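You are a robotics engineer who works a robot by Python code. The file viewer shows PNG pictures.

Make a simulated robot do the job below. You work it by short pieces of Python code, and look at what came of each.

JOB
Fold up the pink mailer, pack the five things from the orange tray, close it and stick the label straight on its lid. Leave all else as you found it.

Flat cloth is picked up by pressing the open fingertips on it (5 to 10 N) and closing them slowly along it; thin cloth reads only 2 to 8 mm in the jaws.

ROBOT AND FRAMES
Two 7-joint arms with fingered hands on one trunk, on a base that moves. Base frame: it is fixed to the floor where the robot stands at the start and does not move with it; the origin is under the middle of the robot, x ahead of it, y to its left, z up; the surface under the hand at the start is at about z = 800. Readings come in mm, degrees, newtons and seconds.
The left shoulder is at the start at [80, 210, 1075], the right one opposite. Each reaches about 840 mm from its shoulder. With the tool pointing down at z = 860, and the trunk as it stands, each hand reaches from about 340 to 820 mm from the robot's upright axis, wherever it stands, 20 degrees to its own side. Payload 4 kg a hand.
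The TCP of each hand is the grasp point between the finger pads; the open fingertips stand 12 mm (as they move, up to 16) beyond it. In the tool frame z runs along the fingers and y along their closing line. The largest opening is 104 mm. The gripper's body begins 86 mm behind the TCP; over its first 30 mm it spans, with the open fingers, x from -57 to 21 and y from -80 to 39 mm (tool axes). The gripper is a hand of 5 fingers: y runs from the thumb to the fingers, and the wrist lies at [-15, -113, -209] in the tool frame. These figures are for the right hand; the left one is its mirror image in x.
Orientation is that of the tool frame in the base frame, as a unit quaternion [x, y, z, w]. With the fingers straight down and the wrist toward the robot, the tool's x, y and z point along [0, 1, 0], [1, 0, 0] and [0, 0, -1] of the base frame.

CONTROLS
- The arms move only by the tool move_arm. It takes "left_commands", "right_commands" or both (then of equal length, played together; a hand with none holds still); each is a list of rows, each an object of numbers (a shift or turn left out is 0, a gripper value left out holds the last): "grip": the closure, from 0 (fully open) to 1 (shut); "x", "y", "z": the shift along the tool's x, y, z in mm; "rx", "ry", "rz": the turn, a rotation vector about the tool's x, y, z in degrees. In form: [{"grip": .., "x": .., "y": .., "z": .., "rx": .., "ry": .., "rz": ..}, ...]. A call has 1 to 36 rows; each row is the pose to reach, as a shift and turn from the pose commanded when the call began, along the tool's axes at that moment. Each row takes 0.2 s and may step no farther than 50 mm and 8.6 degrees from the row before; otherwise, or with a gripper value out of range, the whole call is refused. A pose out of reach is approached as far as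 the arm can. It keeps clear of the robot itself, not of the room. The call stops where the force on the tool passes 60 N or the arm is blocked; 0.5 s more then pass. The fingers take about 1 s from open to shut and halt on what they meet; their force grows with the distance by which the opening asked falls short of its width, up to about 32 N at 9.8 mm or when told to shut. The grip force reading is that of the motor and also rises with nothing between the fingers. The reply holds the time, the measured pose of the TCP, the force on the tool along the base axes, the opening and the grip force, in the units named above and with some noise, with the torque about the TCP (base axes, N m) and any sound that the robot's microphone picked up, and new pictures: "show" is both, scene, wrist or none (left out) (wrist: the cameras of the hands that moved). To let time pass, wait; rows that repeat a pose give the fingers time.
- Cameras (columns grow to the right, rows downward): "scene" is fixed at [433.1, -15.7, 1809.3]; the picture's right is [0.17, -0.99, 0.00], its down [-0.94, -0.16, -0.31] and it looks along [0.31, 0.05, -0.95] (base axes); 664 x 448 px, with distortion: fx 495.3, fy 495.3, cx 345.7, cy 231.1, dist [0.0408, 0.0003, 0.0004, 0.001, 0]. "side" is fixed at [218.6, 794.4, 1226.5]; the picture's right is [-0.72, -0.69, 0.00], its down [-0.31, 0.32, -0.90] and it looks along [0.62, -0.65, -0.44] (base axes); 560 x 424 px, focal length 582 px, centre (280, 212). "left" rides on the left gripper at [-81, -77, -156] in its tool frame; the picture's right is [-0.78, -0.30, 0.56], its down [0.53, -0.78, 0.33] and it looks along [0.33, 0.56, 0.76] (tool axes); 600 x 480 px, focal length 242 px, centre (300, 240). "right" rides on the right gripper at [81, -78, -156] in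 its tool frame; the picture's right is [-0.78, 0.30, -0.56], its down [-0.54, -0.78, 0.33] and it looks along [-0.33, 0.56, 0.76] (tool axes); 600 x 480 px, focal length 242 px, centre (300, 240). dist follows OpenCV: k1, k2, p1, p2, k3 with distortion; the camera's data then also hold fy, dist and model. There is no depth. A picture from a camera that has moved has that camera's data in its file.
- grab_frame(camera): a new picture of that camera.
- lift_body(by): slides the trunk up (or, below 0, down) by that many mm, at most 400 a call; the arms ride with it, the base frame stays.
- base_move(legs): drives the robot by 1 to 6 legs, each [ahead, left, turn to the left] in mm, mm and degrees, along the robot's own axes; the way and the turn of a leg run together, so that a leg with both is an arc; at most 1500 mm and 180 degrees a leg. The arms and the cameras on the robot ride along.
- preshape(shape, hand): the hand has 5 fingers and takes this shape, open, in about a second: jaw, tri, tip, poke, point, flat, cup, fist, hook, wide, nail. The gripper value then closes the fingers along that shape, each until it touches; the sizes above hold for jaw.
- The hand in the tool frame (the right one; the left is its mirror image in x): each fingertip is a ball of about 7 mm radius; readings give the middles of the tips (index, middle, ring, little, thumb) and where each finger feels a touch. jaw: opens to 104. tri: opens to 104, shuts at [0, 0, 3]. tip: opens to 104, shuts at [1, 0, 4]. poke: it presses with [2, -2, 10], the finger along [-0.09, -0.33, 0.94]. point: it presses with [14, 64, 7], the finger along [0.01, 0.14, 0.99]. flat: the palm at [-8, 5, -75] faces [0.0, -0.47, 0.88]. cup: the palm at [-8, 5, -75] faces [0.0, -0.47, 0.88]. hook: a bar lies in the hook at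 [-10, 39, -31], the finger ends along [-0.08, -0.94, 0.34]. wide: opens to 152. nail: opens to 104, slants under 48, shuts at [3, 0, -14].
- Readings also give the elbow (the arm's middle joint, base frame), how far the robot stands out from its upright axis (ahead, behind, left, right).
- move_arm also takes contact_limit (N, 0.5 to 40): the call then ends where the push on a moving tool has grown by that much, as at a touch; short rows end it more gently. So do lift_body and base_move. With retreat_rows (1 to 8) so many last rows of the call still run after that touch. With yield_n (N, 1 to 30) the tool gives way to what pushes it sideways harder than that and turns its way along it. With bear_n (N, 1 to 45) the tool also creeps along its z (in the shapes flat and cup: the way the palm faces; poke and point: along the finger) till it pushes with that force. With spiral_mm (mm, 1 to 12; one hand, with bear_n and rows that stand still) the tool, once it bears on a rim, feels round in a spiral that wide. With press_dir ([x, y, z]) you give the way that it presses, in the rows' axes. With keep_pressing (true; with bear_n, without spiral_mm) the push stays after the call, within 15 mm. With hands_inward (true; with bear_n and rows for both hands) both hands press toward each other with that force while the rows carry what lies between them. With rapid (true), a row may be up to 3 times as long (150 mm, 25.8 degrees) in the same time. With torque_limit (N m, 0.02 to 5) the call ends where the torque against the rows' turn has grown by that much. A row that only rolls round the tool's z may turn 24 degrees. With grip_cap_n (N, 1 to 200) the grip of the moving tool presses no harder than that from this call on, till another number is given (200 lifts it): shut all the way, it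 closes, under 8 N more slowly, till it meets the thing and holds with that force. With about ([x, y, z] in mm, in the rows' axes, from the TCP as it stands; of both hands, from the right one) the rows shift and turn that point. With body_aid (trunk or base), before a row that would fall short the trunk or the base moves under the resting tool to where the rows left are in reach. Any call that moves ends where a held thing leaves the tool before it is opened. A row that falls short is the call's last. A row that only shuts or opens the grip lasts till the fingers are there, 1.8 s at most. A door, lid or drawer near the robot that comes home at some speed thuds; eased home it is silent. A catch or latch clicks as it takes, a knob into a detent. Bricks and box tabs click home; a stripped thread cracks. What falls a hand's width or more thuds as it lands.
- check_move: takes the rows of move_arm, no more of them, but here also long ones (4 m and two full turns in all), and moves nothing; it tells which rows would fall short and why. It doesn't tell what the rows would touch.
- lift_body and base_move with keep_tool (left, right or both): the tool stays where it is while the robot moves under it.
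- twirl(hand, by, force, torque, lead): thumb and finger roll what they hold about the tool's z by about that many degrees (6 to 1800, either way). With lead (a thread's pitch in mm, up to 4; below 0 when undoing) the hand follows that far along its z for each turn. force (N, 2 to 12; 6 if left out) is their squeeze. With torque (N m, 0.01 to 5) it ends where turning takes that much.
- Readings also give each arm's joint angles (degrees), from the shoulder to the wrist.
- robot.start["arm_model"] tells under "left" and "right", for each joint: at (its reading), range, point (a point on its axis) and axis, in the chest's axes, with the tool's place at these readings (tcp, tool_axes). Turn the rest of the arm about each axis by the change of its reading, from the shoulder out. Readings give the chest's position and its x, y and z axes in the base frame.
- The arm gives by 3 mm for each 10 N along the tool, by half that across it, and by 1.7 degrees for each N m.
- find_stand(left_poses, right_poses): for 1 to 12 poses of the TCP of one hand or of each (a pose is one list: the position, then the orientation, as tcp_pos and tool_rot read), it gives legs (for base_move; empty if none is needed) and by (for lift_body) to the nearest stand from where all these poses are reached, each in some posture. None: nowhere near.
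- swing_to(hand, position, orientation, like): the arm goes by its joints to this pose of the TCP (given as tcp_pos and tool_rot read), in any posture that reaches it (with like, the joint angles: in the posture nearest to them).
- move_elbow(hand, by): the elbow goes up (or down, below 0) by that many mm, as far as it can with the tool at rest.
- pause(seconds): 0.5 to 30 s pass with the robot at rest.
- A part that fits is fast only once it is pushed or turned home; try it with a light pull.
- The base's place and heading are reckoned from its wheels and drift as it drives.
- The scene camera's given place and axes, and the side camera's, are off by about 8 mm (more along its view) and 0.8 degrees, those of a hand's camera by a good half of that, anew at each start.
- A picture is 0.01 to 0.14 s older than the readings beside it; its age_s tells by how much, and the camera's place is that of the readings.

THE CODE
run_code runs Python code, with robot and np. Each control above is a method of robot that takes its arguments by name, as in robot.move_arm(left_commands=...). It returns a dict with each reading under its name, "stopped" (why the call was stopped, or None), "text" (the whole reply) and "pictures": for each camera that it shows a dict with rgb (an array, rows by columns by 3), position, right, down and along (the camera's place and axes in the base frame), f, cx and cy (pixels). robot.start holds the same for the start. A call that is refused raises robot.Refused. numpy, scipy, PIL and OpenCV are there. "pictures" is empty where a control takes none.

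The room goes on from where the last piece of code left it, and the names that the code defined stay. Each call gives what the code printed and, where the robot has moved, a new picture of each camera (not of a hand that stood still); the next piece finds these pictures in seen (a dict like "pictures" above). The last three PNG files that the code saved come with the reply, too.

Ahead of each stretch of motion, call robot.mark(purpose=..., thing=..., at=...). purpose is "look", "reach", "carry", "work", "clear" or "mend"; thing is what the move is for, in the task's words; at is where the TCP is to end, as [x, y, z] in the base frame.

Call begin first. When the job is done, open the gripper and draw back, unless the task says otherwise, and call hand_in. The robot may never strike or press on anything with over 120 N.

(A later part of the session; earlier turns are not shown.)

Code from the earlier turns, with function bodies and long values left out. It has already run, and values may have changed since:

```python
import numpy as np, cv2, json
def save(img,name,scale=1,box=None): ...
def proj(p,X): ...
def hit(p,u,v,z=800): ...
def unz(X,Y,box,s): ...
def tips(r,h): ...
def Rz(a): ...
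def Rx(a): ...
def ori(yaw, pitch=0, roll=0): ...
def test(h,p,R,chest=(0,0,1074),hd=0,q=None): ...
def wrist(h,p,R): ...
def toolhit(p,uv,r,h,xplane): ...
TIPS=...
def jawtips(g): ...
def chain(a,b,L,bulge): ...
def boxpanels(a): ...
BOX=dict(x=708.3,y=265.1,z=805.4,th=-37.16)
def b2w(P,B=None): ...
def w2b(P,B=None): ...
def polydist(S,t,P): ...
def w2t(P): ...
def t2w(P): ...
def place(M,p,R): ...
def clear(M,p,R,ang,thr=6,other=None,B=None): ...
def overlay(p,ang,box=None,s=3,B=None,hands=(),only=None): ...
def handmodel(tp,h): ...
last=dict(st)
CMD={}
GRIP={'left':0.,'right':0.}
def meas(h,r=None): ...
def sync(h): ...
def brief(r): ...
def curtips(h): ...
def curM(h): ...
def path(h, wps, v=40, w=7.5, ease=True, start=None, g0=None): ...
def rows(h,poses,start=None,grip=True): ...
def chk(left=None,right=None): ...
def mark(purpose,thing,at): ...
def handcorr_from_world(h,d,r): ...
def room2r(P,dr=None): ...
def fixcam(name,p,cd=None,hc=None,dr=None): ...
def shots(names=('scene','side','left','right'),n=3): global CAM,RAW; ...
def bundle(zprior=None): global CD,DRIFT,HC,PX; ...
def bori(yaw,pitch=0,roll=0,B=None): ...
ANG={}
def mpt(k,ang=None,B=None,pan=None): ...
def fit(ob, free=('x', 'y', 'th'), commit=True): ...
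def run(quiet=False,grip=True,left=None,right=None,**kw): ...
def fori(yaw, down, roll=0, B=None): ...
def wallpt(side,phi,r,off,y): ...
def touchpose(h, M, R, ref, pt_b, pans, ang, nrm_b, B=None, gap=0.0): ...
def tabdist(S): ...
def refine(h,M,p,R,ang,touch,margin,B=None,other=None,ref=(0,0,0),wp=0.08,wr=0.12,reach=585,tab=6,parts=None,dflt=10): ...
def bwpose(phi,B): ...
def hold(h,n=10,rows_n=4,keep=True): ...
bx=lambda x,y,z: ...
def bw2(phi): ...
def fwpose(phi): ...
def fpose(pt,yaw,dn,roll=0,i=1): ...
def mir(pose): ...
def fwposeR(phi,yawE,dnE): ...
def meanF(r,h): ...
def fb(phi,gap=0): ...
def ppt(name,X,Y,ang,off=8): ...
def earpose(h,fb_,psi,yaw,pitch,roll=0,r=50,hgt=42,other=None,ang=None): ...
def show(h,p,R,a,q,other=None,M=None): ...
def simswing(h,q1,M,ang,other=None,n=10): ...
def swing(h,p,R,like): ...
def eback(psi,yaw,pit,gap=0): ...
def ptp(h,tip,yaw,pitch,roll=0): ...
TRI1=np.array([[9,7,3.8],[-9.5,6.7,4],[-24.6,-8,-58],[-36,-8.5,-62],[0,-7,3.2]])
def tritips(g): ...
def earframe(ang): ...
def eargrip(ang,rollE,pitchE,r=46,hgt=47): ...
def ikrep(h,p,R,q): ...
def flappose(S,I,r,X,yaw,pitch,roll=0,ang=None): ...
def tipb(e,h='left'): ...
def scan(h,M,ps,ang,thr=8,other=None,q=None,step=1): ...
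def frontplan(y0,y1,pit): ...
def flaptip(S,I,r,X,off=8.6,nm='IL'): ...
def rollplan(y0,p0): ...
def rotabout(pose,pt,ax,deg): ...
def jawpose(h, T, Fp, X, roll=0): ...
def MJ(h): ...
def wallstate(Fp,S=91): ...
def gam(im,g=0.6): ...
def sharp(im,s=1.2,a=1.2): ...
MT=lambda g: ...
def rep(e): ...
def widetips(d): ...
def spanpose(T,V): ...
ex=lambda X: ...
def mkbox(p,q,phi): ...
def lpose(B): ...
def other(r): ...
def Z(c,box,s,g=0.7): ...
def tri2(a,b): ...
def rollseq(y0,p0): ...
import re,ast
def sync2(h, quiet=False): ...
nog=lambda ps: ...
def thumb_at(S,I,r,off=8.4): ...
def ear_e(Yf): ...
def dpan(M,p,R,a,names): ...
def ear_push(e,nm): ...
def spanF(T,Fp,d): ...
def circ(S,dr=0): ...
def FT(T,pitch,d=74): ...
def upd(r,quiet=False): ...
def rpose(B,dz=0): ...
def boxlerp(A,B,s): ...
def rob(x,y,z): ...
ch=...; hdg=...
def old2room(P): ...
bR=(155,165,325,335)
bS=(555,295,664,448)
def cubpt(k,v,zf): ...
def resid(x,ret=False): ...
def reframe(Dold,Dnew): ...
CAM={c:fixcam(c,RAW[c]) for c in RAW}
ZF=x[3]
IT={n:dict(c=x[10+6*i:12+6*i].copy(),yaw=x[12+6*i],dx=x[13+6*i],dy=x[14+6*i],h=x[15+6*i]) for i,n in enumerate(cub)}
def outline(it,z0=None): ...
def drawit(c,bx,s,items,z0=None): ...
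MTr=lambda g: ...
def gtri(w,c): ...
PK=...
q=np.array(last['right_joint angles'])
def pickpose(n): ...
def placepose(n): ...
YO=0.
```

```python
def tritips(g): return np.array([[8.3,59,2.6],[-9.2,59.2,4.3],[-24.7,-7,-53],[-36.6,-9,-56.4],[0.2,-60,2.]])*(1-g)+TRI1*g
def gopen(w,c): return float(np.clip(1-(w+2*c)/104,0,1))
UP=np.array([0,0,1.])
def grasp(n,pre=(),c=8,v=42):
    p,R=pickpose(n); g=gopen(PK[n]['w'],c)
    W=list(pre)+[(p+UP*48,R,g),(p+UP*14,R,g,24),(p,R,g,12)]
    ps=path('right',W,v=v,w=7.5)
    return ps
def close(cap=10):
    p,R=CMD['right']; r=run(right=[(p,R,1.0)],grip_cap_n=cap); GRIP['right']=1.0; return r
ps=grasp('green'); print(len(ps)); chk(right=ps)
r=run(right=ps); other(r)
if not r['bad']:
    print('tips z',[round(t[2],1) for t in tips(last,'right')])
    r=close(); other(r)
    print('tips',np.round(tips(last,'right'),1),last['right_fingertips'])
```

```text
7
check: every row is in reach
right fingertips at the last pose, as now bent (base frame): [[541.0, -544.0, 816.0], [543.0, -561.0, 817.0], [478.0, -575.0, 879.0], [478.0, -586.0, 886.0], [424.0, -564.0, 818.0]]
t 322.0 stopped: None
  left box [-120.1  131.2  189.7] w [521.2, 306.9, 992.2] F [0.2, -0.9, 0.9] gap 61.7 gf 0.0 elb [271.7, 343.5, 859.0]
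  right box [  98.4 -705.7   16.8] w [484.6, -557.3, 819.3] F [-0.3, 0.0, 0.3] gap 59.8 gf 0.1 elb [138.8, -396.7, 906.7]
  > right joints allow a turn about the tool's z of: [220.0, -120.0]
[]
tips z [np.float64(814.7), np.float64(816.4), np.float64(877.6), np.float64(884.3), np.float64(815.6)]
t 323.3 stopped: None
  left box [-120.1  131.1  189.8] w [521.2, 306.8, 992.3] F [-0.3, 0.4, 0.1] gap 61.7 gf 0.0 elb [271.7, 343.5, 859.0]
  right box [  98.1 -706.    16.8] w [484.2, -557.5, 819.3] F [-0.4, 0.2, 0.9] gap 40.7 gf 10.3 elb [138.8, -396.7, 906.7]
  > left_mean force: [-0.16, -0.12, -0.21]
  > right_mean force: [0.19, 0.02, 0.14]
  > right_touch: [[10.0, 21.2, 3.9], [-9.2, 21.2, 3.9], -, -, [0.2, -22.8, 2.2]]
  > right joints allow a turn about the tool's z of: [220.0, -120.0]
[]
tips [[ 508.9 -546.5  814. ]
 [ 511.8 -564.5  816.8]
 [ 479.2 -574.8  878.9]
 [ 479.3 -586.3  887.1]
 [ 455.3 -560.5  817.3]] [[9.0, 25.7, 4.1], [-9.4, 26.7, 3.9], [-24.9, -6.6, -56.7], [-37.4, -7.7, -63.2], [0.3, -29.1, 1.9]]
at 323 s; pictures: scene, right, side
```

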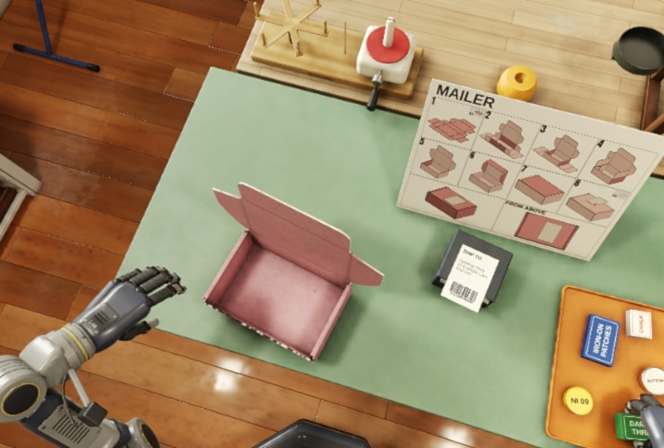

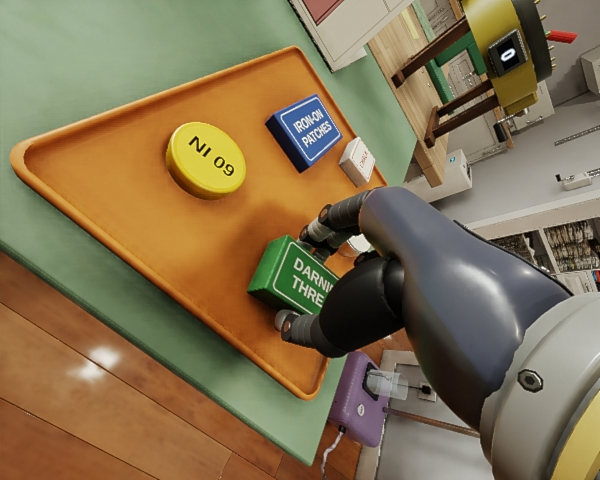

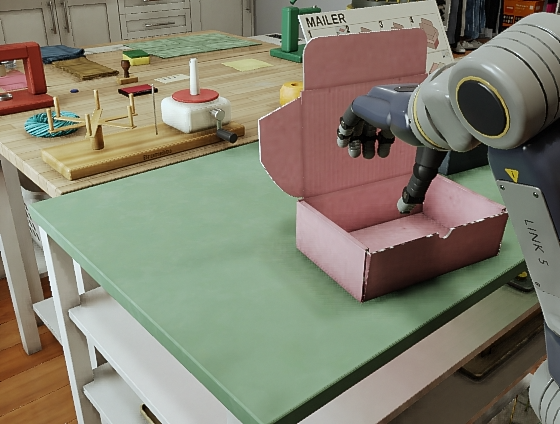

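```python
C0=CAM['right']; shots(['right'],3); CAMg=CAM['right']
save(drawit('right',(150,80,400,330),4,IT.values()),'a2.png')
def carry(n,v=46):
    p0,R0=CMD['right']; p,R=placepose(n); k=PK[n]
    b=w2b(p); yaw0=k['yaw']; yaw1=BOX['th']+k['py']
    O=lambda s: ori(yaw0+(yaw1-yaw0)*s,0,k['roll'])
    pm=np.array([0.5*p0[0]+265,-330,925.])
    W=[(p0+UP*12,R0,None,14),(p0+UP*55+[0,10,0],O(0.03),None,36),(pm,O(0.36)),(b2w([-15,-190,122]),O(0.72)),(b2w([b[0]-10,min(b[1]-25,-40),112]),O(0.96)),(b2w([b[0]-2,b[1]-2,88]),R,None,36),(p+UP*30,R,None,34),(p+UP*6,R,None,20),(p,R,None,7)]
    return nog(path('right',W,v=v,w=7.5))
ps=carry('green'); print(len(ps))
scan('right',MTr(0.58),ps,ANG,10,step=4); chk(right=ps)
```

```text
24
0 [97, -705, 23] [77, 44, -39, 79, 50, -82, -46]  
4 [74, -593, 96] [80, 51, -52, 98, 62, -89, -32]  
8 [38, -419, 122] [73, 69, -73, 114, 74, -75, -10]  
12 [-3, -243, 122] [44, 77, -79, 113, 68, -70, 10]  
16 [3, -65, 114] [10, 76, -74, 84, 69, -67, -5]  
20 [15, 48, 59] [-14, 71, -64, 54, 64, -61, -21]  
21 [16, 49, 33] [-15, 68, -63, 52, 62, -59, -23]  IL-mf1:9
22 [16, 49, 18] [-15, 66, -62, 51, 61, -58, -24]  base-ff3:7 IL-mf1:9 TABLE-ff3:9
23 [16, 49, 15] [-16, 65, -60, 51, 59, -58, -25]  base-ff3:4 IL-mf1:9 TABLE-ff3:5
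check: every row is in reach
right fingertips at the last pose, as now bent (base frame): [[626.0, 215.0, 812.0], [643.0, 210.0, 815.0], [640.0, 176.0, 877.0], [650.0, 172.0, 885.0], [618.0, 160.0, 814.0]]
at 323 s; pictures: scene, side, a2.png
```

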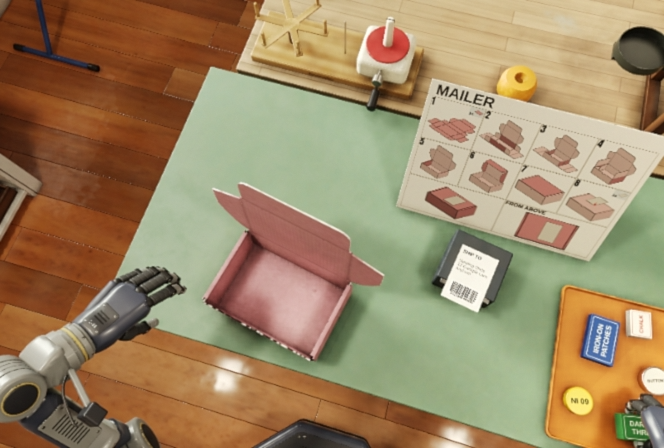

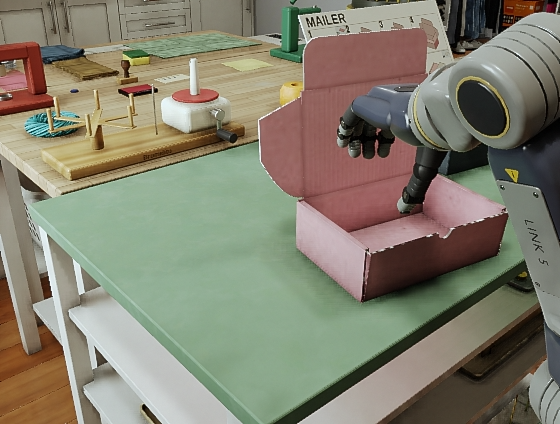

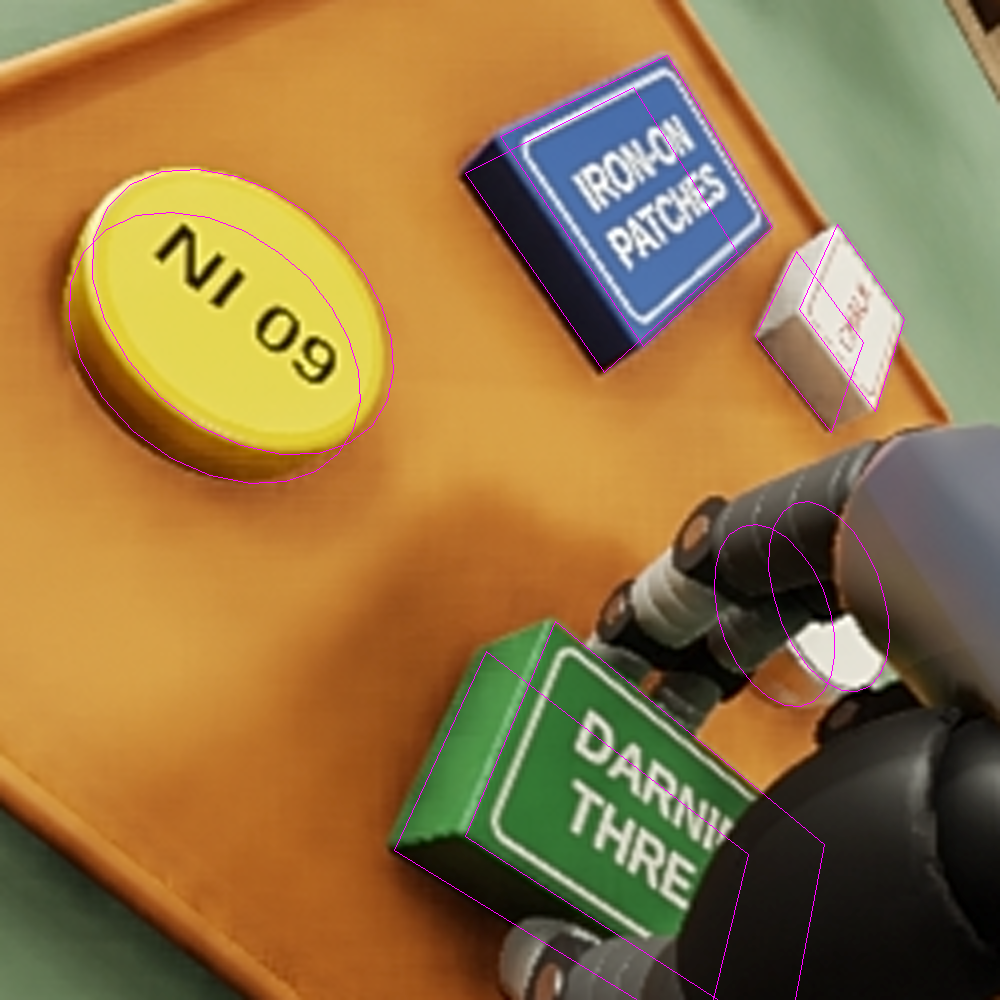

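```python
mark('carry','green box of darning thread',ps[-1][0])
r=run(right=ps); other(r)
print(np.round([w2b(t) for t in tips(last,'right')],1))
```

```text
t 329.1 stopped: None
  left box [-120.4  132.6  187.8] w [521.4, 308.3, 990.3] F [0.3, 0.1, 0.2] gap 61.7 gf 0.0 elb [271.9, 346.5, 860.8]
  right box [15.6 46.8 14.5] w [626.2, 186.4, 817.0] F [1.1, -0.1, -0.1] gap 38.2 gf 10.2 elb [410.3, -164.8, 983.6]
  > right_touch: [[8.8, 21.5, 3.4], [-7.5, 20.9, 4.2], -, -, [-0.1, -24.3, 3.4]]
  > right joints allow a turn about the tool's z of: [110.0, -40.0]
[]
[[ 8.8 72.4  9.4]
 [24.8 72.8 11.4]
 [30.9 42.1 82.1]
 [43.7 42.  89. ]
 [15.6 17.7 12.7]]
at 329 s; pictures: scene, right, side
```

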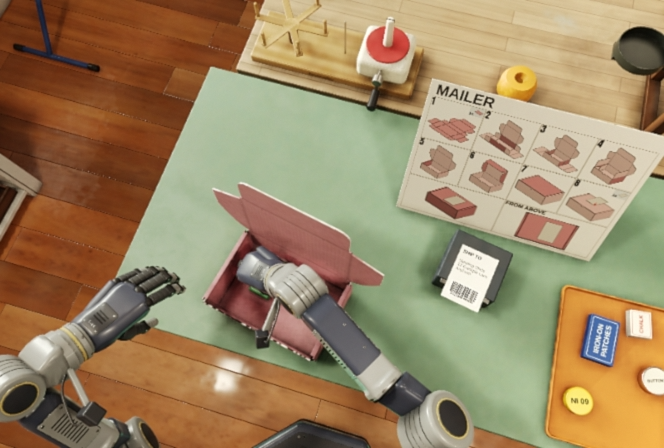

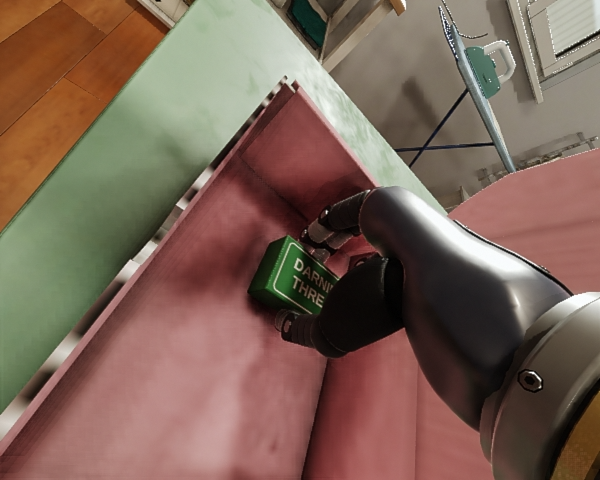

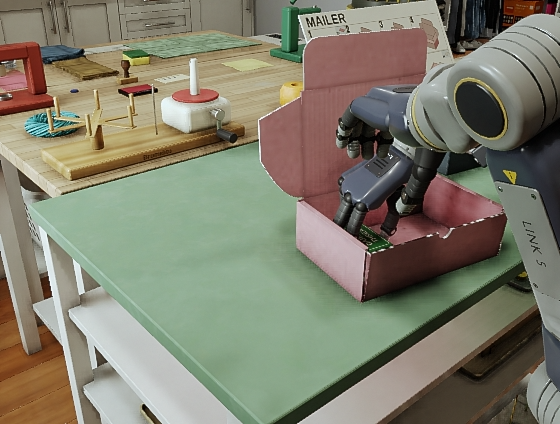

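```python
import inspect
shots()
from PIL import Image
save(RAW['scene'] if isinstance(RAW['scene'],np.ndarray) else RAW['scene']['rgb'],'a.png')
```

```text
at 329 s; pictures: a.png
```

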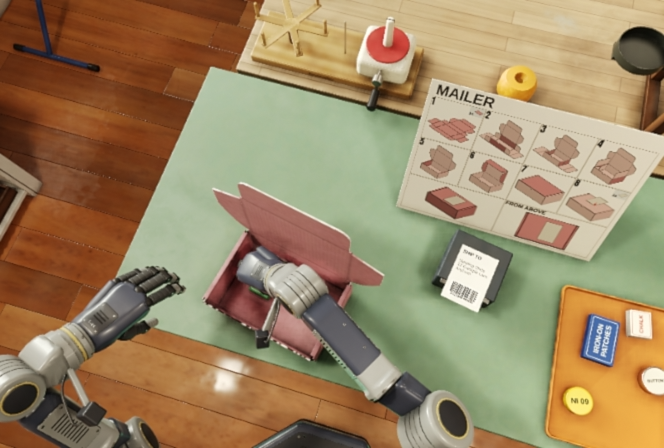

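```python
sync2('right')
p0,R0=CMD['right']; b0=w2b(p0); print(b0)
g1=gopen(44,5)
def leave(n_next,p0,R0,g1,c=8,ztop=112):
    b=w2b(p0); k=PK[n_next]; yaw0=np.degrees(np.arctan2(R0[1,1],R0[0,1])); yaw1=k['yaw']
    O=lambda s: ori(yaw0+(yaw1-yaw0)*s,0,k['roll'])
    p,R=pickpose(n_next); g=gopen(k['w'],c)
    pm=np.array([0.5*p[0]+265,-330,925.])
    pre=[(p0+UP*14,R0,g1,14),(b2w([b[0]-2,b[1]-2,88]),R0,g1,38),(b2w([min(b[0]-10,5),min(b[1]-25,-40),ztop]),O(0.04),g1),(b2w([-15,-190,122]),O(0.28),g1),(pm,O(0.64),(g1+g)/2)]
    return pre
GRIPsave=dict(GRIP); GRIP['right']=g1
ps=grasp('blue',pre=leave('blue',p0,R0,g1),c=8,v=46); GRIP.update(GRIPsave)
print(len(ps)); chk(right=ps)
q=scan('right',MTr,ps,ANG,thr=8,step=3)
print(pickpose('blue')[0])
```

```text
right commanded - measured [-0.3  1.2 -0. ]
[14.9 47.9 14.5]
22
check: every row is in reach
right fingertips at the last pose, as now bent (base frame): [[663.0, -485.0, 811.0], [662.0, -501.0, 813.0], [630.0, -504.0, 884.0], [629.0, -515.0, 890.0], [609.0, -485.0, 813.0]]
0 [15, 48, 21] [-16, 65, -58, 52, 57, -59, -25]  IL-mf1:7
3 [9, 5, 99] [-7, 70, -61, 68, 61, -70, -16]  
6 [-7, -129, 118] [21, 73, -74, 99, 62, -72, 8]  
9 [20, -258, 122] [45, 78, -79, 112, 65, -71, 14]  
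12 [84, -380, 122] [62, 76, -77, 106, 69, -70, 4]  
15 [151, -495, 107] [67, 72, -73, 92, 64, -70, -2]  
18 [223, -596, 60] [61, 67, -67, 70, 50, -66, 2]  
21 [223, -596, 14] [60, 59, -62, 68, 43, -63, -2]  TABLE-ff3:5
[ 635.9 -488.8  816.7]
at 329 s; pictures: scene, side
```

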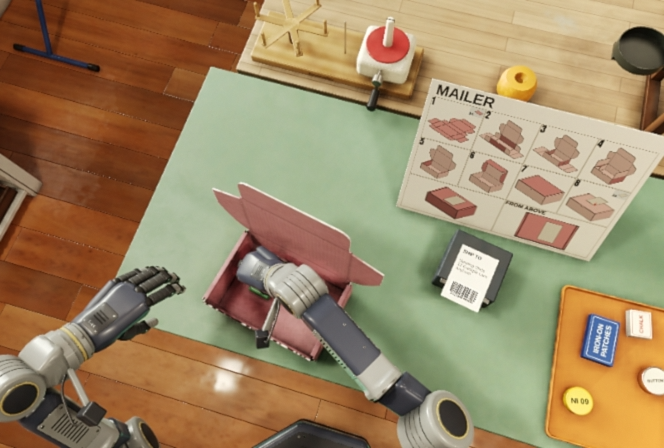

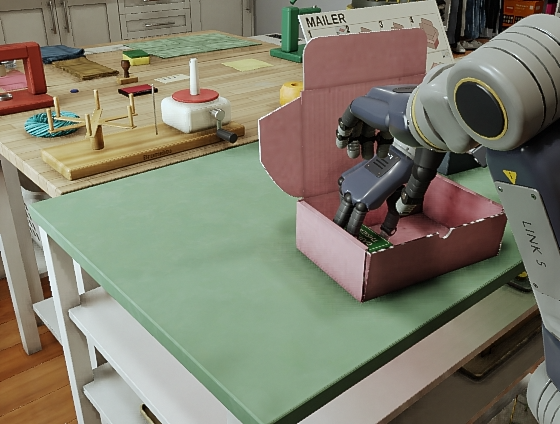

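```python
p0,R0=CMD['right']
mark('clear','green box',p0)
r=run(right=[(p0,R0,g1)])
ps=grasp('blue',pre=leave('blue',p0,R0,g1),c=8,v=46)
mark('reach','blue box',pickpose('blue')[0])
r=run(right=ps); other(r)
print(r['right_force'],r['right_finger_gap'],r.get('right_touch'))
if not r['bad'] and np.linalg.norm(r['right_force'])<3:
    r=close(10); other(r); print(r['right_fingertips'],r.get('right_touch'))
```

```text
t 330.6 stopped: None
  left box [-120.4  132.6  187.9] w [521.4, 308.3, 990.4] F [0.4, -0.7, 0.1] gap 61.7 gf 0.1 elb [271.9, 346.5, 860.8]
  right box [16.  47.2 14.8] w [626.7, 186.6, 817.3] F [0.0, -0.9, 0.9] gap 53.7 gf 0.0 elb [411.2, -164.7, 983.1]
  > left_mean force: [0.05, -0.07, -0.04]
  > right_mean force: [-0.11, 0.06, 0.12]
  > right joints allow a turn about the tool's z of: [110.0, -40.0]
t 336.1 stopped: None
  left box [-120.   131.6  188.2] w [521.4, 307.2, 990.7] F [-0.4, -1.0, 0.4] gap 61.7 gf 0.2 elb [271.6, 345.6, 861.1]
  right box [ 224.7 -594.9   14.2] w [637.9, -488.4, 816.7] F [-0.6, 0.5, -0.1] gap 100.9 gf 0.1 elb [243.4, -398.5, 935.1]
  > right joints allow a turn about the tool's z of: [120.0, -70.0]
[]
[-0.6, 0.5, -0.1] 100.9 None
t 337.2 stopped: None
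  left box [-120.4  131.8  188.2] w [521.1, 307.5, 990.7] F [-0.4, 0.0, -0.4] gap 61.7 gf 0.0 elb [270.1, 342.2, 861.5]
  right box [ 224.7 -594.1   14.5] w [638.1, -487.7, 817.0] F [1.1, 0.2, 2.1] gap 89.0 gf 9.6 elb [244.4, -398.7, 938.2]
  > left_mean force: [-0.07, 0.09, 0.07]
  > right_mean force: [0.05, 0.26, 1.07]
  > right_touch: [[13.2, 53.6, 11.3], [-8.1, 41.3, 3.6], -, -, [0.8, -47.7, -5.1]]
  > right joints allow a turn about the tool's z of: [120.0, -70.0]
[]
[[9.2, 49.8, 3.8], [-9.5, 48.4, 3.9], [-24.9, -6.8, -55.9], [-35.4, -8.3, -62.6], [0.3, -55.9, 2.7]] [[13.2, 53.6, 11.3], [-8.1, 41.3, 3.6], None, None, [0.8, -47.7, -5.1]]
at 337 s; pictures: scene, right, side
```

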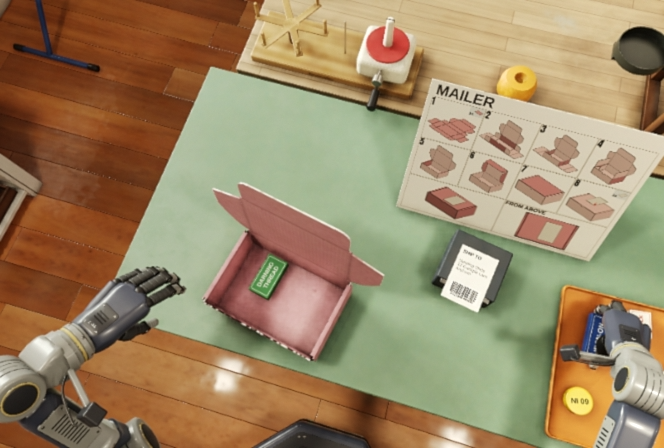

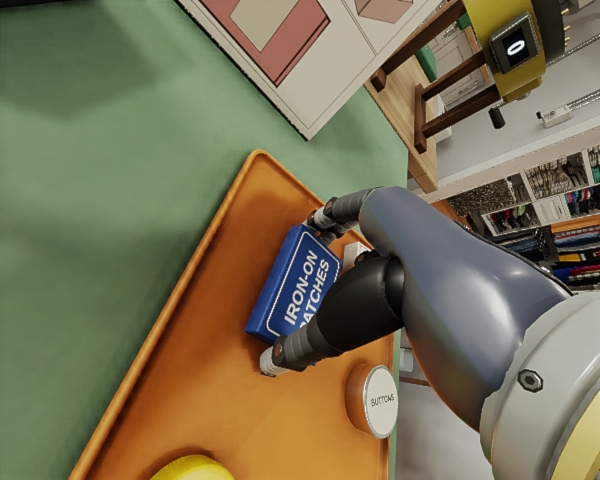

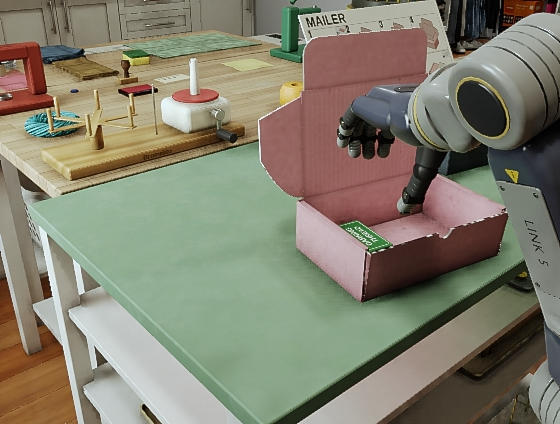

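```python
shots(('scene','side','right'))
def inbox(n,X,Y,z0=0,yawrel=None):
    it=dict(IT[n]); it['c']=b2w([X,Y,0])[:2]; it['yaw']=BOX['th']+(PK[n]['py'] if yawrel is None else yawrel); return it
bx=(190,170,400,370)
im=overlay(CAM['scene'],ANG,bx,4).copy()
for n in PK:
    X,Y,z=PK[n]['pl']
    for ring in outline(inbox(n,X,Y),802.5+z):
        u=np.array([(proj(CAM['scene'],P)+0.5-bx[:2])*4 for P in ring]); cv2.polylines(im,[u.round().astype(np.int32)],False,(255,255,0),1)
save(im,'a.png')
save(overlay(CAM['side'],ANG,(240,10,530,320),3),'b.png')
print(YO)
ps=carry('blue'); chk(right=ps); Mh=curM('right'); q=scan('right',Mh,ps,ANG,thr=8,step=3)
```

```text
0.0
check: every row is in reach
right fingertips at the last pose, as now bent (base frame): [[612.0, 159.0, 811.0], [628.0, 151.0, 813.0], [620.0, 97.0, 875.0], [629.0, 93.0, 882.0], [589.0, 55.0, 813.0]]
0 [223, -596, 21] [55, 54, -50, 68, 36, -68, -7]  
3 [185, -540, 89] [61, 61, -58, 83, 49, -76, -7]  
6 [112, -433, 122] [65, 71, -71, 101, 67, -74, -3]  
9 [50, -314, 122] [54, 76, -78, 110, 67, -71, 9]  
12 [-13, -194, 122] [34, 79, -80, 110, 64, -71, 18]  
15 [7, -62, 112] [9, 76, -73, 82, 70, -67, -8]  
18 [18, -34, 32] [3, 64, -71, 71, 64, -61, -21]  
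19 [18, -34, 17] [3, 62, -70, 71, 62, -60, -22]  base-ff3:5 TABLE-ff3:7
20 [18, -34, 14] [2, 61, -69, 70, 61, -61, -22]  base-ff3:1 TABLE-ff3:3
at 337 s; pictures: scene, side, a.png, b.png
```

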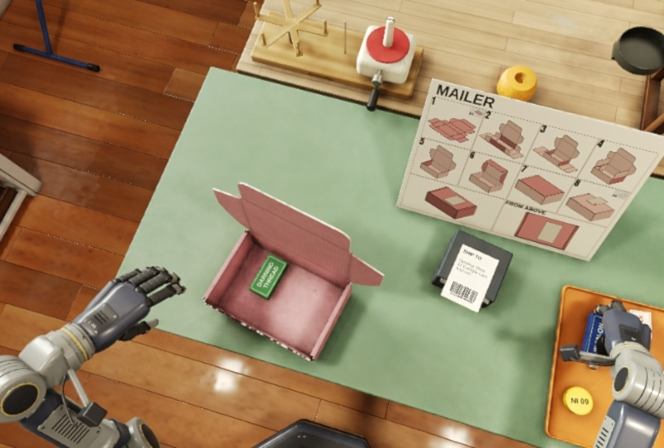

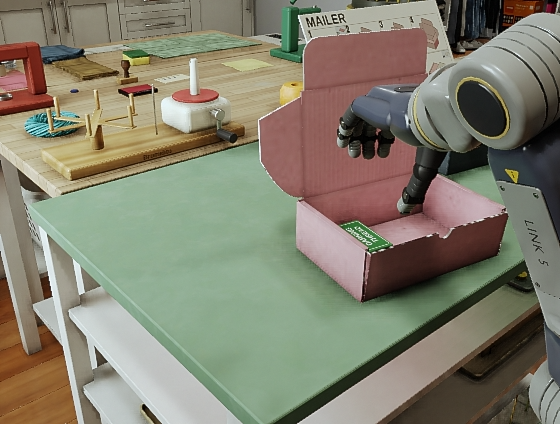

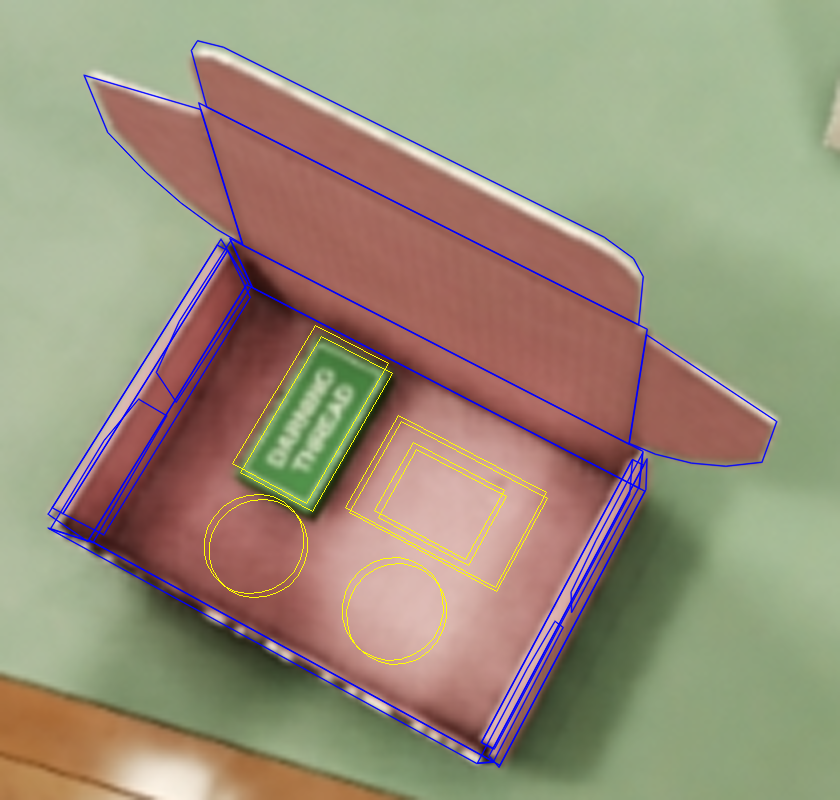

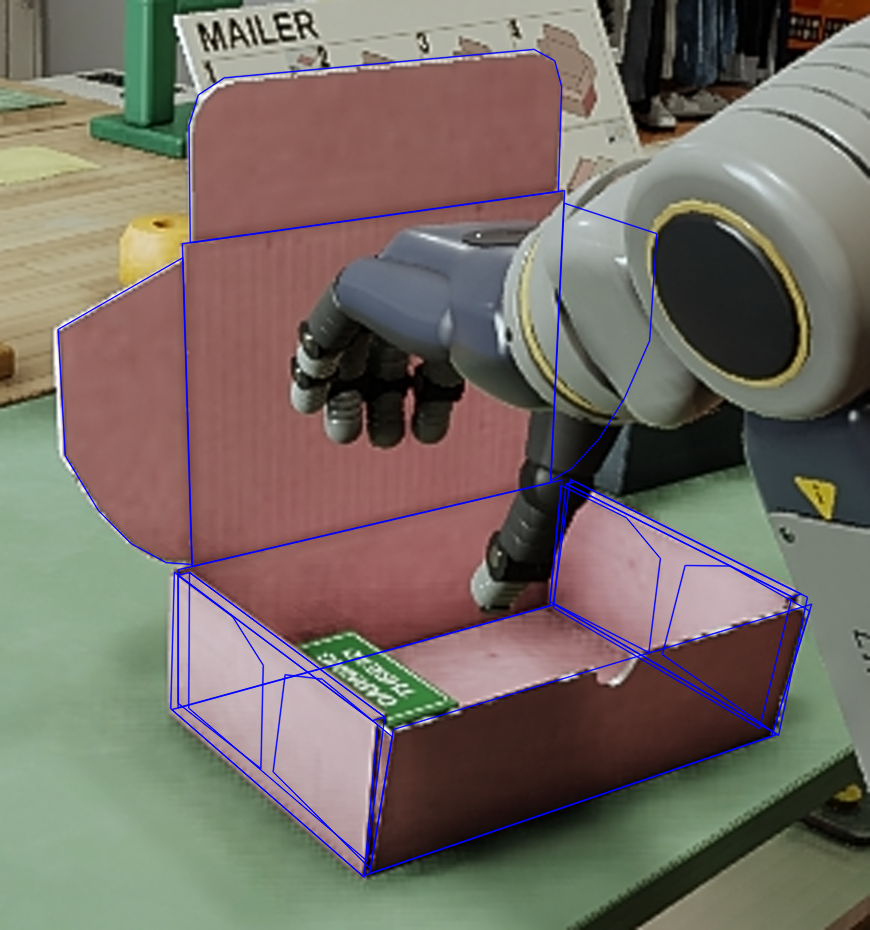

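```python
PK['blue']['pl']=(24,-37,0)
ps=carry('blue'); q=scan('right',Mh,ps[-6:],ANG,thr=8,step=3,q=np.array([9,76,-73,82,70,-67,-8.]))
mark('carry','blue box',placepose('blue')[0])
r=run(right=ps); other(r); print(r['right_fingertips'],r.get('right_touch'))
```

```text
0 [7, -65, 112] [9, 75, -72, 83, 69, -67, -9]  
3 [18, -37, 32] [4, 64, -71, 72, 64, -61, -21]  
4 [18, -37, 17] [3, 62, -70, 71, 62, -61, -22]  base-ff3:5 TABLE-ff3:7
5 [18, -37, 14] [3, 61, -69, 71, 61, -61, -22]  base-ff3:1 TABLE-ff3:3
t 341.8 stopped: None
  left box [-121.6  133.   190.1] w [520.3, 309.0, 992.6] F [0.8, -0.5, 0.4] gap 61.7 gf 0.1 elb [272.9, 344.9, 862.0]
  right box [ 18.5 -34.5  18. ] w [605.1, 107.8, 820.5] F [-1.5, -1.2, 9.0] gap 86.2 gf 9.8 elb [388.5, -240.1, 951.8]
  > right_touch: [[9.6, 43.6, 4.0], [-7.8, 62.1, -4.4], -, -, [0.4, -45.3, -5.9]]
  > right joints allow a turn about the tool's z of: [160.0, -70.0]
[]
[[9.2, 47.6, 4.0], [-9.5, 48.4, 3.9], [-24.9, -4.8, -64.6], [-37.3, -6.1, -69.9], [-0.3, -51.9, 3.9]] [[9.6, 43.6, 4.0], [-7.8, 62.1, -4.4], None, None, [0.4, -45.3, -5.9]]
at 342 s; pictures: scene, right, side
```

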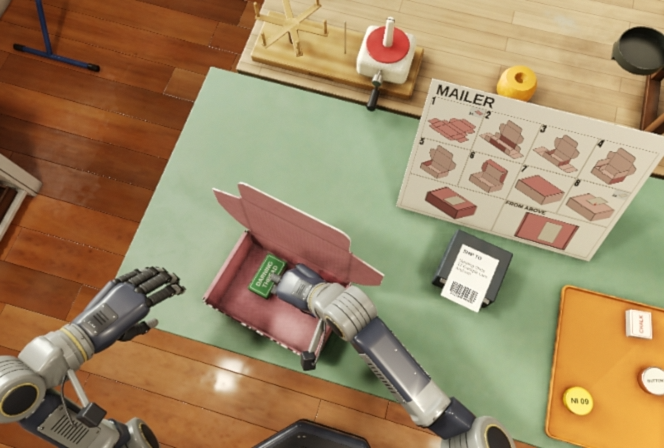

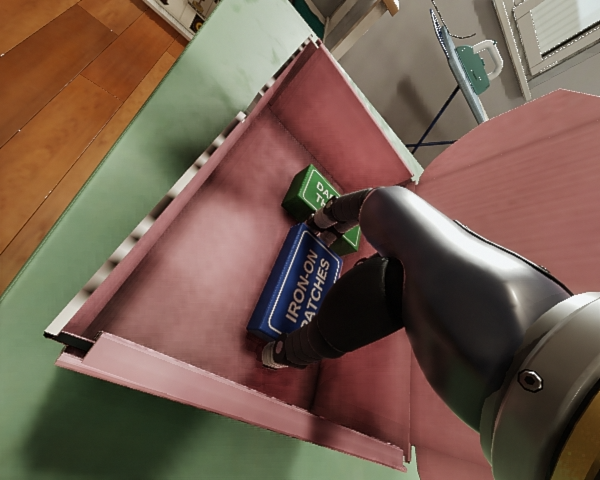

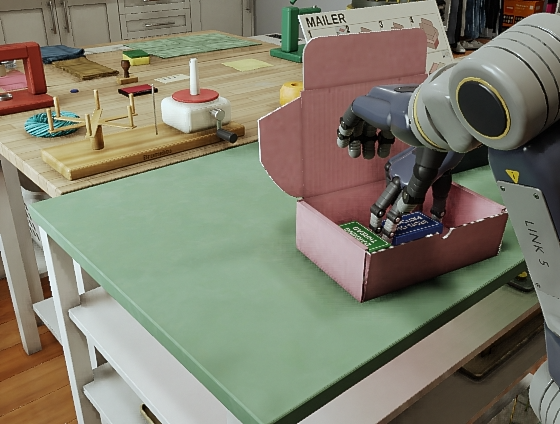

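```python
d=sync2('right'); pm_,Rm_=meas('right'); print(w2b(CMD['right'][0]),w2b(pm_))
PK['blue']['pl']=(24,-44,0); p,R=placepose('blue')
ps=[(p+UP*5+Rz(BOX['th'])@np.array([0,4,0]),R,None),(p+UP*3,R,None),(p,R,None)]
q=scan('right',MTr(gopen(88,3)),[(e[0],e[1],None) for e in ps],ANG,thr=10) if False else None
Mo=MTr(gopen(88,4)); print(clear(Mo,p,R,ANG,12))
mark('mend','blue box',p)
r=run(right=ps); other(r); print(r['right_fingertips'],r.get('right_touch'))
```

```text
right commanded - measured [-1.  -1.7 -4.3]
[ 18.1 -36.4  13.7] [ 18.5 -34.5  18. ]
base-ff3:3 eBR-th3:10 IR-th3:6 TABLE-ff3:4
t 342.8 stopped: None
  left box [-119.6  131.7  188.5] w [521.8, 307.2, 991.0] F [-0.9, -0.8, -0.1] gap 61.7 gf 0.1 elb [272.9, 344.9, 862.0]
  right box [ 18.9 -43.4  14. ] w [602.9, 99.2, 816.5] F [-1.1, -1.2, 0.6] gap 86.3 gf 10.1 elb [389.7, -241.0, 955.5]
  > right_touch: [[10.5, 45.5, 5.4], [-8.9, 42.2, 3.7], -, -, [1.4, -46.4, -6.2]]
  > right joints allow a turn about the tool's z of: [160.0, -70.0]
[]
[[8.6, 47.8, 3.5], [-8.3, 47.0, 3.6], [-24.9, -4.8, -64.6], [-37.3, -6.1, -69.9], [1.7, -53.1, 3.3]] [[10.5, 45.5, 5.4], [-8.9, 42.2, 3.7], None, None, [1.4, -46.4, -6.2]]
at 343 s; pictures: scene, right, side
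```

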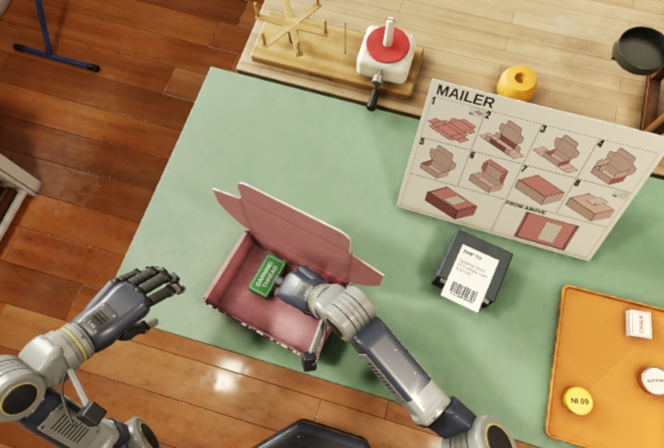

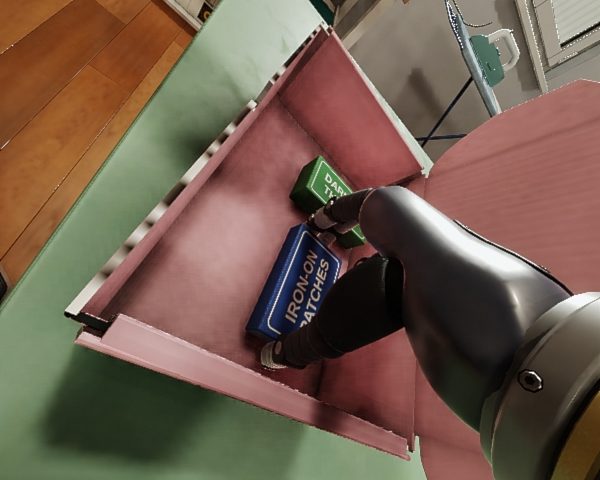

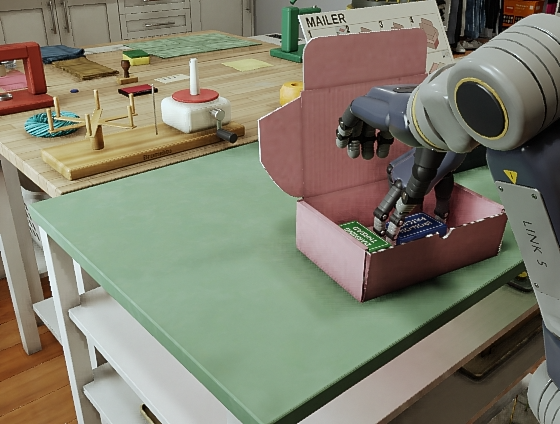

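```python
shots(('scene',))
bx=(545,275,664,435)
im=drawit('scene',bx,7,[IT['chalk'],IT['tape'],IT['jar']])
for x in (706.5,715,724,730):
    for y in (-545,-567,-590):
        u=(proj(CAM['scene'],np.array([x,y,811.]))+0.5-bx[:2])*7; cv2.circle(im,tuple(u.round().astype(int).tolist()),2,(0,0,255),-1)
save(im,'a.png')
p0,R0=CMD['right']; g1=gopen(88,4)
GRIPsave=dict(GRIP); GRIP['right']=g1
ps=grasp('chalk',pre=leave('chalk',p0,R0,g1,c=6),c=6,v=46); GRIP.update(GRIPsave)
print(len(ps)); chk(right=ps)
q=scan('right',MTr,ps,ANG,thr=8,step=3)
```

```text
22
check: every row is in reach
right fingertips at the last pose, as now bent (base frame): [[728.0, -558.0, 822.0], [728.0, -576.0, 825.0], [677.0, -582.0, 896.0], [676.0, -593.0, 903.0], [628.0, -568.0, 825.0]]
0 [18, -44, 20] [3, 58, -64, 73, 58, -65, -24]  IR-th3:6
1 [17, -45, 46] [3, 62, -65, 74, 60, -66, -22]  IR-th3:6
2 [16, -46, 84] [4, 67, -65, 76, 64, -69, -19]  PR-th3:7 IR-th3:7
3 [4, -75, 112] [10, 71, -68, 85, 66, -71, -10]  
6 [-5, -207, 122] [36, 76, -78, 110, 65, -71, 12]  
9 [67, -324, 122] [55, 76, -77, 106, 71, -70, 0]  
12 [139, -441, 122] [63, 74, -72, 92, 73, -70, -12]  
15 [215, -551, 95] [61, 71, -66, 70, 68, -68, -22]  
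18 [288, -658, 62] [50, 74, -55, 36, 64, -60, -33]  
21 [288, -658, 16] [48, 69, -49, 32, 60, -56, -37]  TABLE-ff3:7
at 343 s; pictures: scene, side, a.png
```

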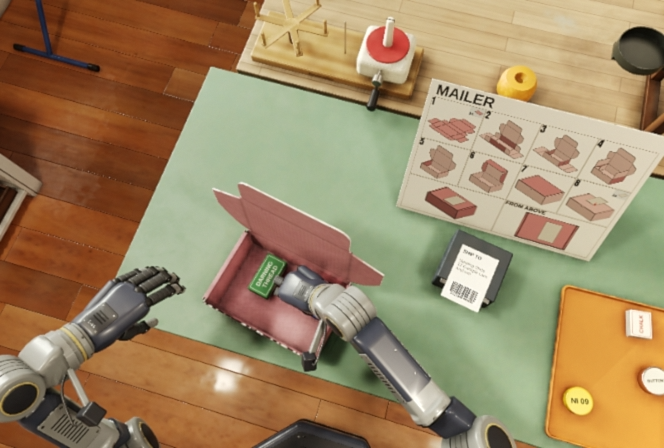

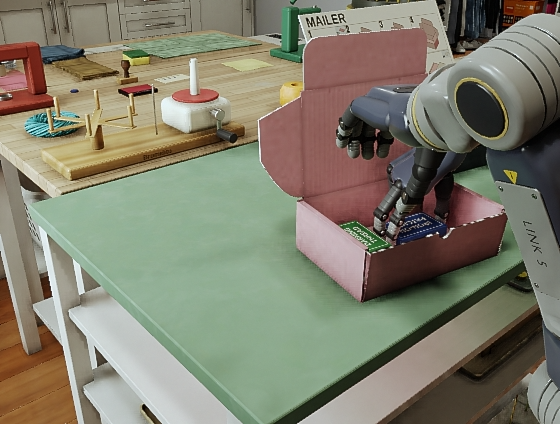

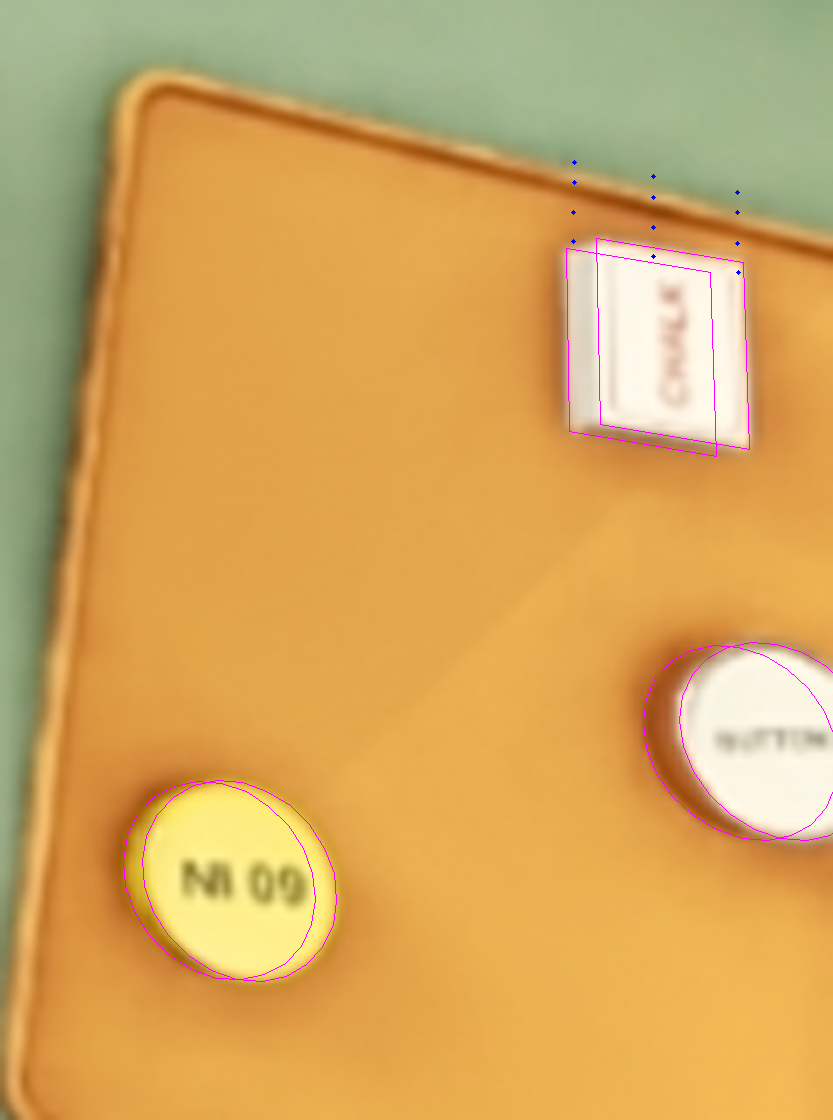

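```python
def tpq(h,**row):
    t=robot.check_move(**{h+'_commands':[row]})['text']
    m=re.search(h+r' fingertips at the last pose[^:]*: (\[\[.*\]\])',t); return np.array(ast.literal_eval(m.group(1))),t
T0,t=tpq('right',x=0)
Rr=[]
for k in 'xyz':
    T,t=tpq('right',**{k:3000}); print(t[:300]); Rr.append((T-T0).mean(0)/3000)
Rr=np.array(Rr).T; print(np.round(Rr,4)); print(np.round(CMD['right'][1],4)); print(np.round(meas('right')[1],4))
```

```text
Traceback (most recent call last):
  File "code208", line 7, in <module>
    T,t=tpq('right',**{k:3000}); print(t[:300]); Rr.append((T-T0).mean(0)/3000)
        ~~~^^^^^^^^^^^^^^^^^^^^
  File "code208", line 2, in tpq
    t=robot.check_move(**{h+'_commands':[row]})['text']
      ~~~~~~~~~~~~~~~~^^^^^^^^^^^^^^^^^^^^^^^^^
Refused: 3000 is not a number from -1500 to 1500
at 343 s; pictures: scene, side
```

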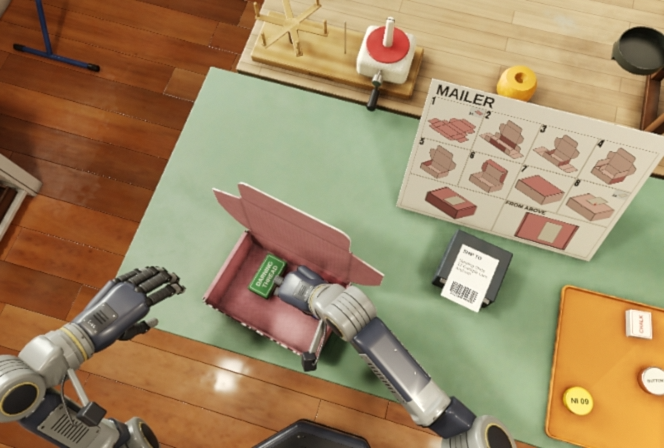

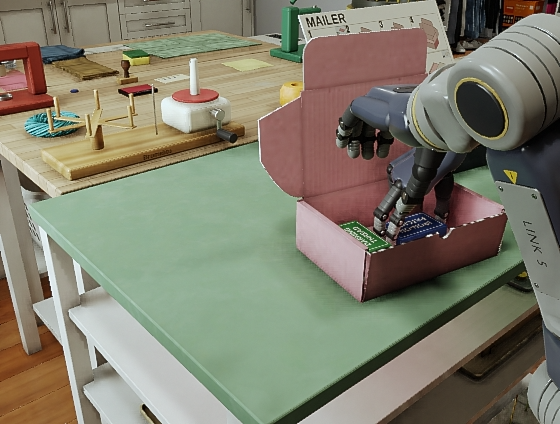

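```python
Rr=[]
for k in 'xyz':
    T,t=tpq('right',**{k:1500}); T2,t2=tpq('right',**{k:-1500}); print(t[:200]); Rr.append((T-T2).mean(0)/3000)
Rr=np.array(Rr).T; print(np.array2string(Rr,precision=4)); print(np.array2string(CMD['right'][1],precision=4)); print(np.array2string(meas('right')[1],precision=4))
```

```text
right hand would fall short: row 1 (row 1: the arm would meet the robot's body; short by 939.0 mm and 0.0 degrees; no clear posture reaches the last pose from here; with body_aid the robot looks for a
right hand would fall short: row 1 (row 1: joint 4 at its end (1 is at the shoulder); short by 1312.0 mm and 0.0 degrees; no clear posture reaches the last pose from here; with body_aid the robot look
right hand would fall short: row 1 (row 1: joint 4 at its end (1 is at the shoulder); short by 1229.0 mm and 0.0 degrees; no clear posture reaches the last pose from here; with body_aid the robot look
[[-0.9479  0.2923  0.1267]
 [ 0.2875  0.9563 -0.0553]
 [-0.1375 -0.016  -0.9904]]
[[-0.9467  0.2933  0.1331]
 [ 0.2905  0.956  -0.0408]
 [-0.1392  0.     -0.9903]]
[[-0.9478  0.2927  0.1263]
 [ 0.2873  0.956  -0.0591]
 [-0.138  -0.0198 -0.9902]]
at 343 s; pictures: scene, side
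```

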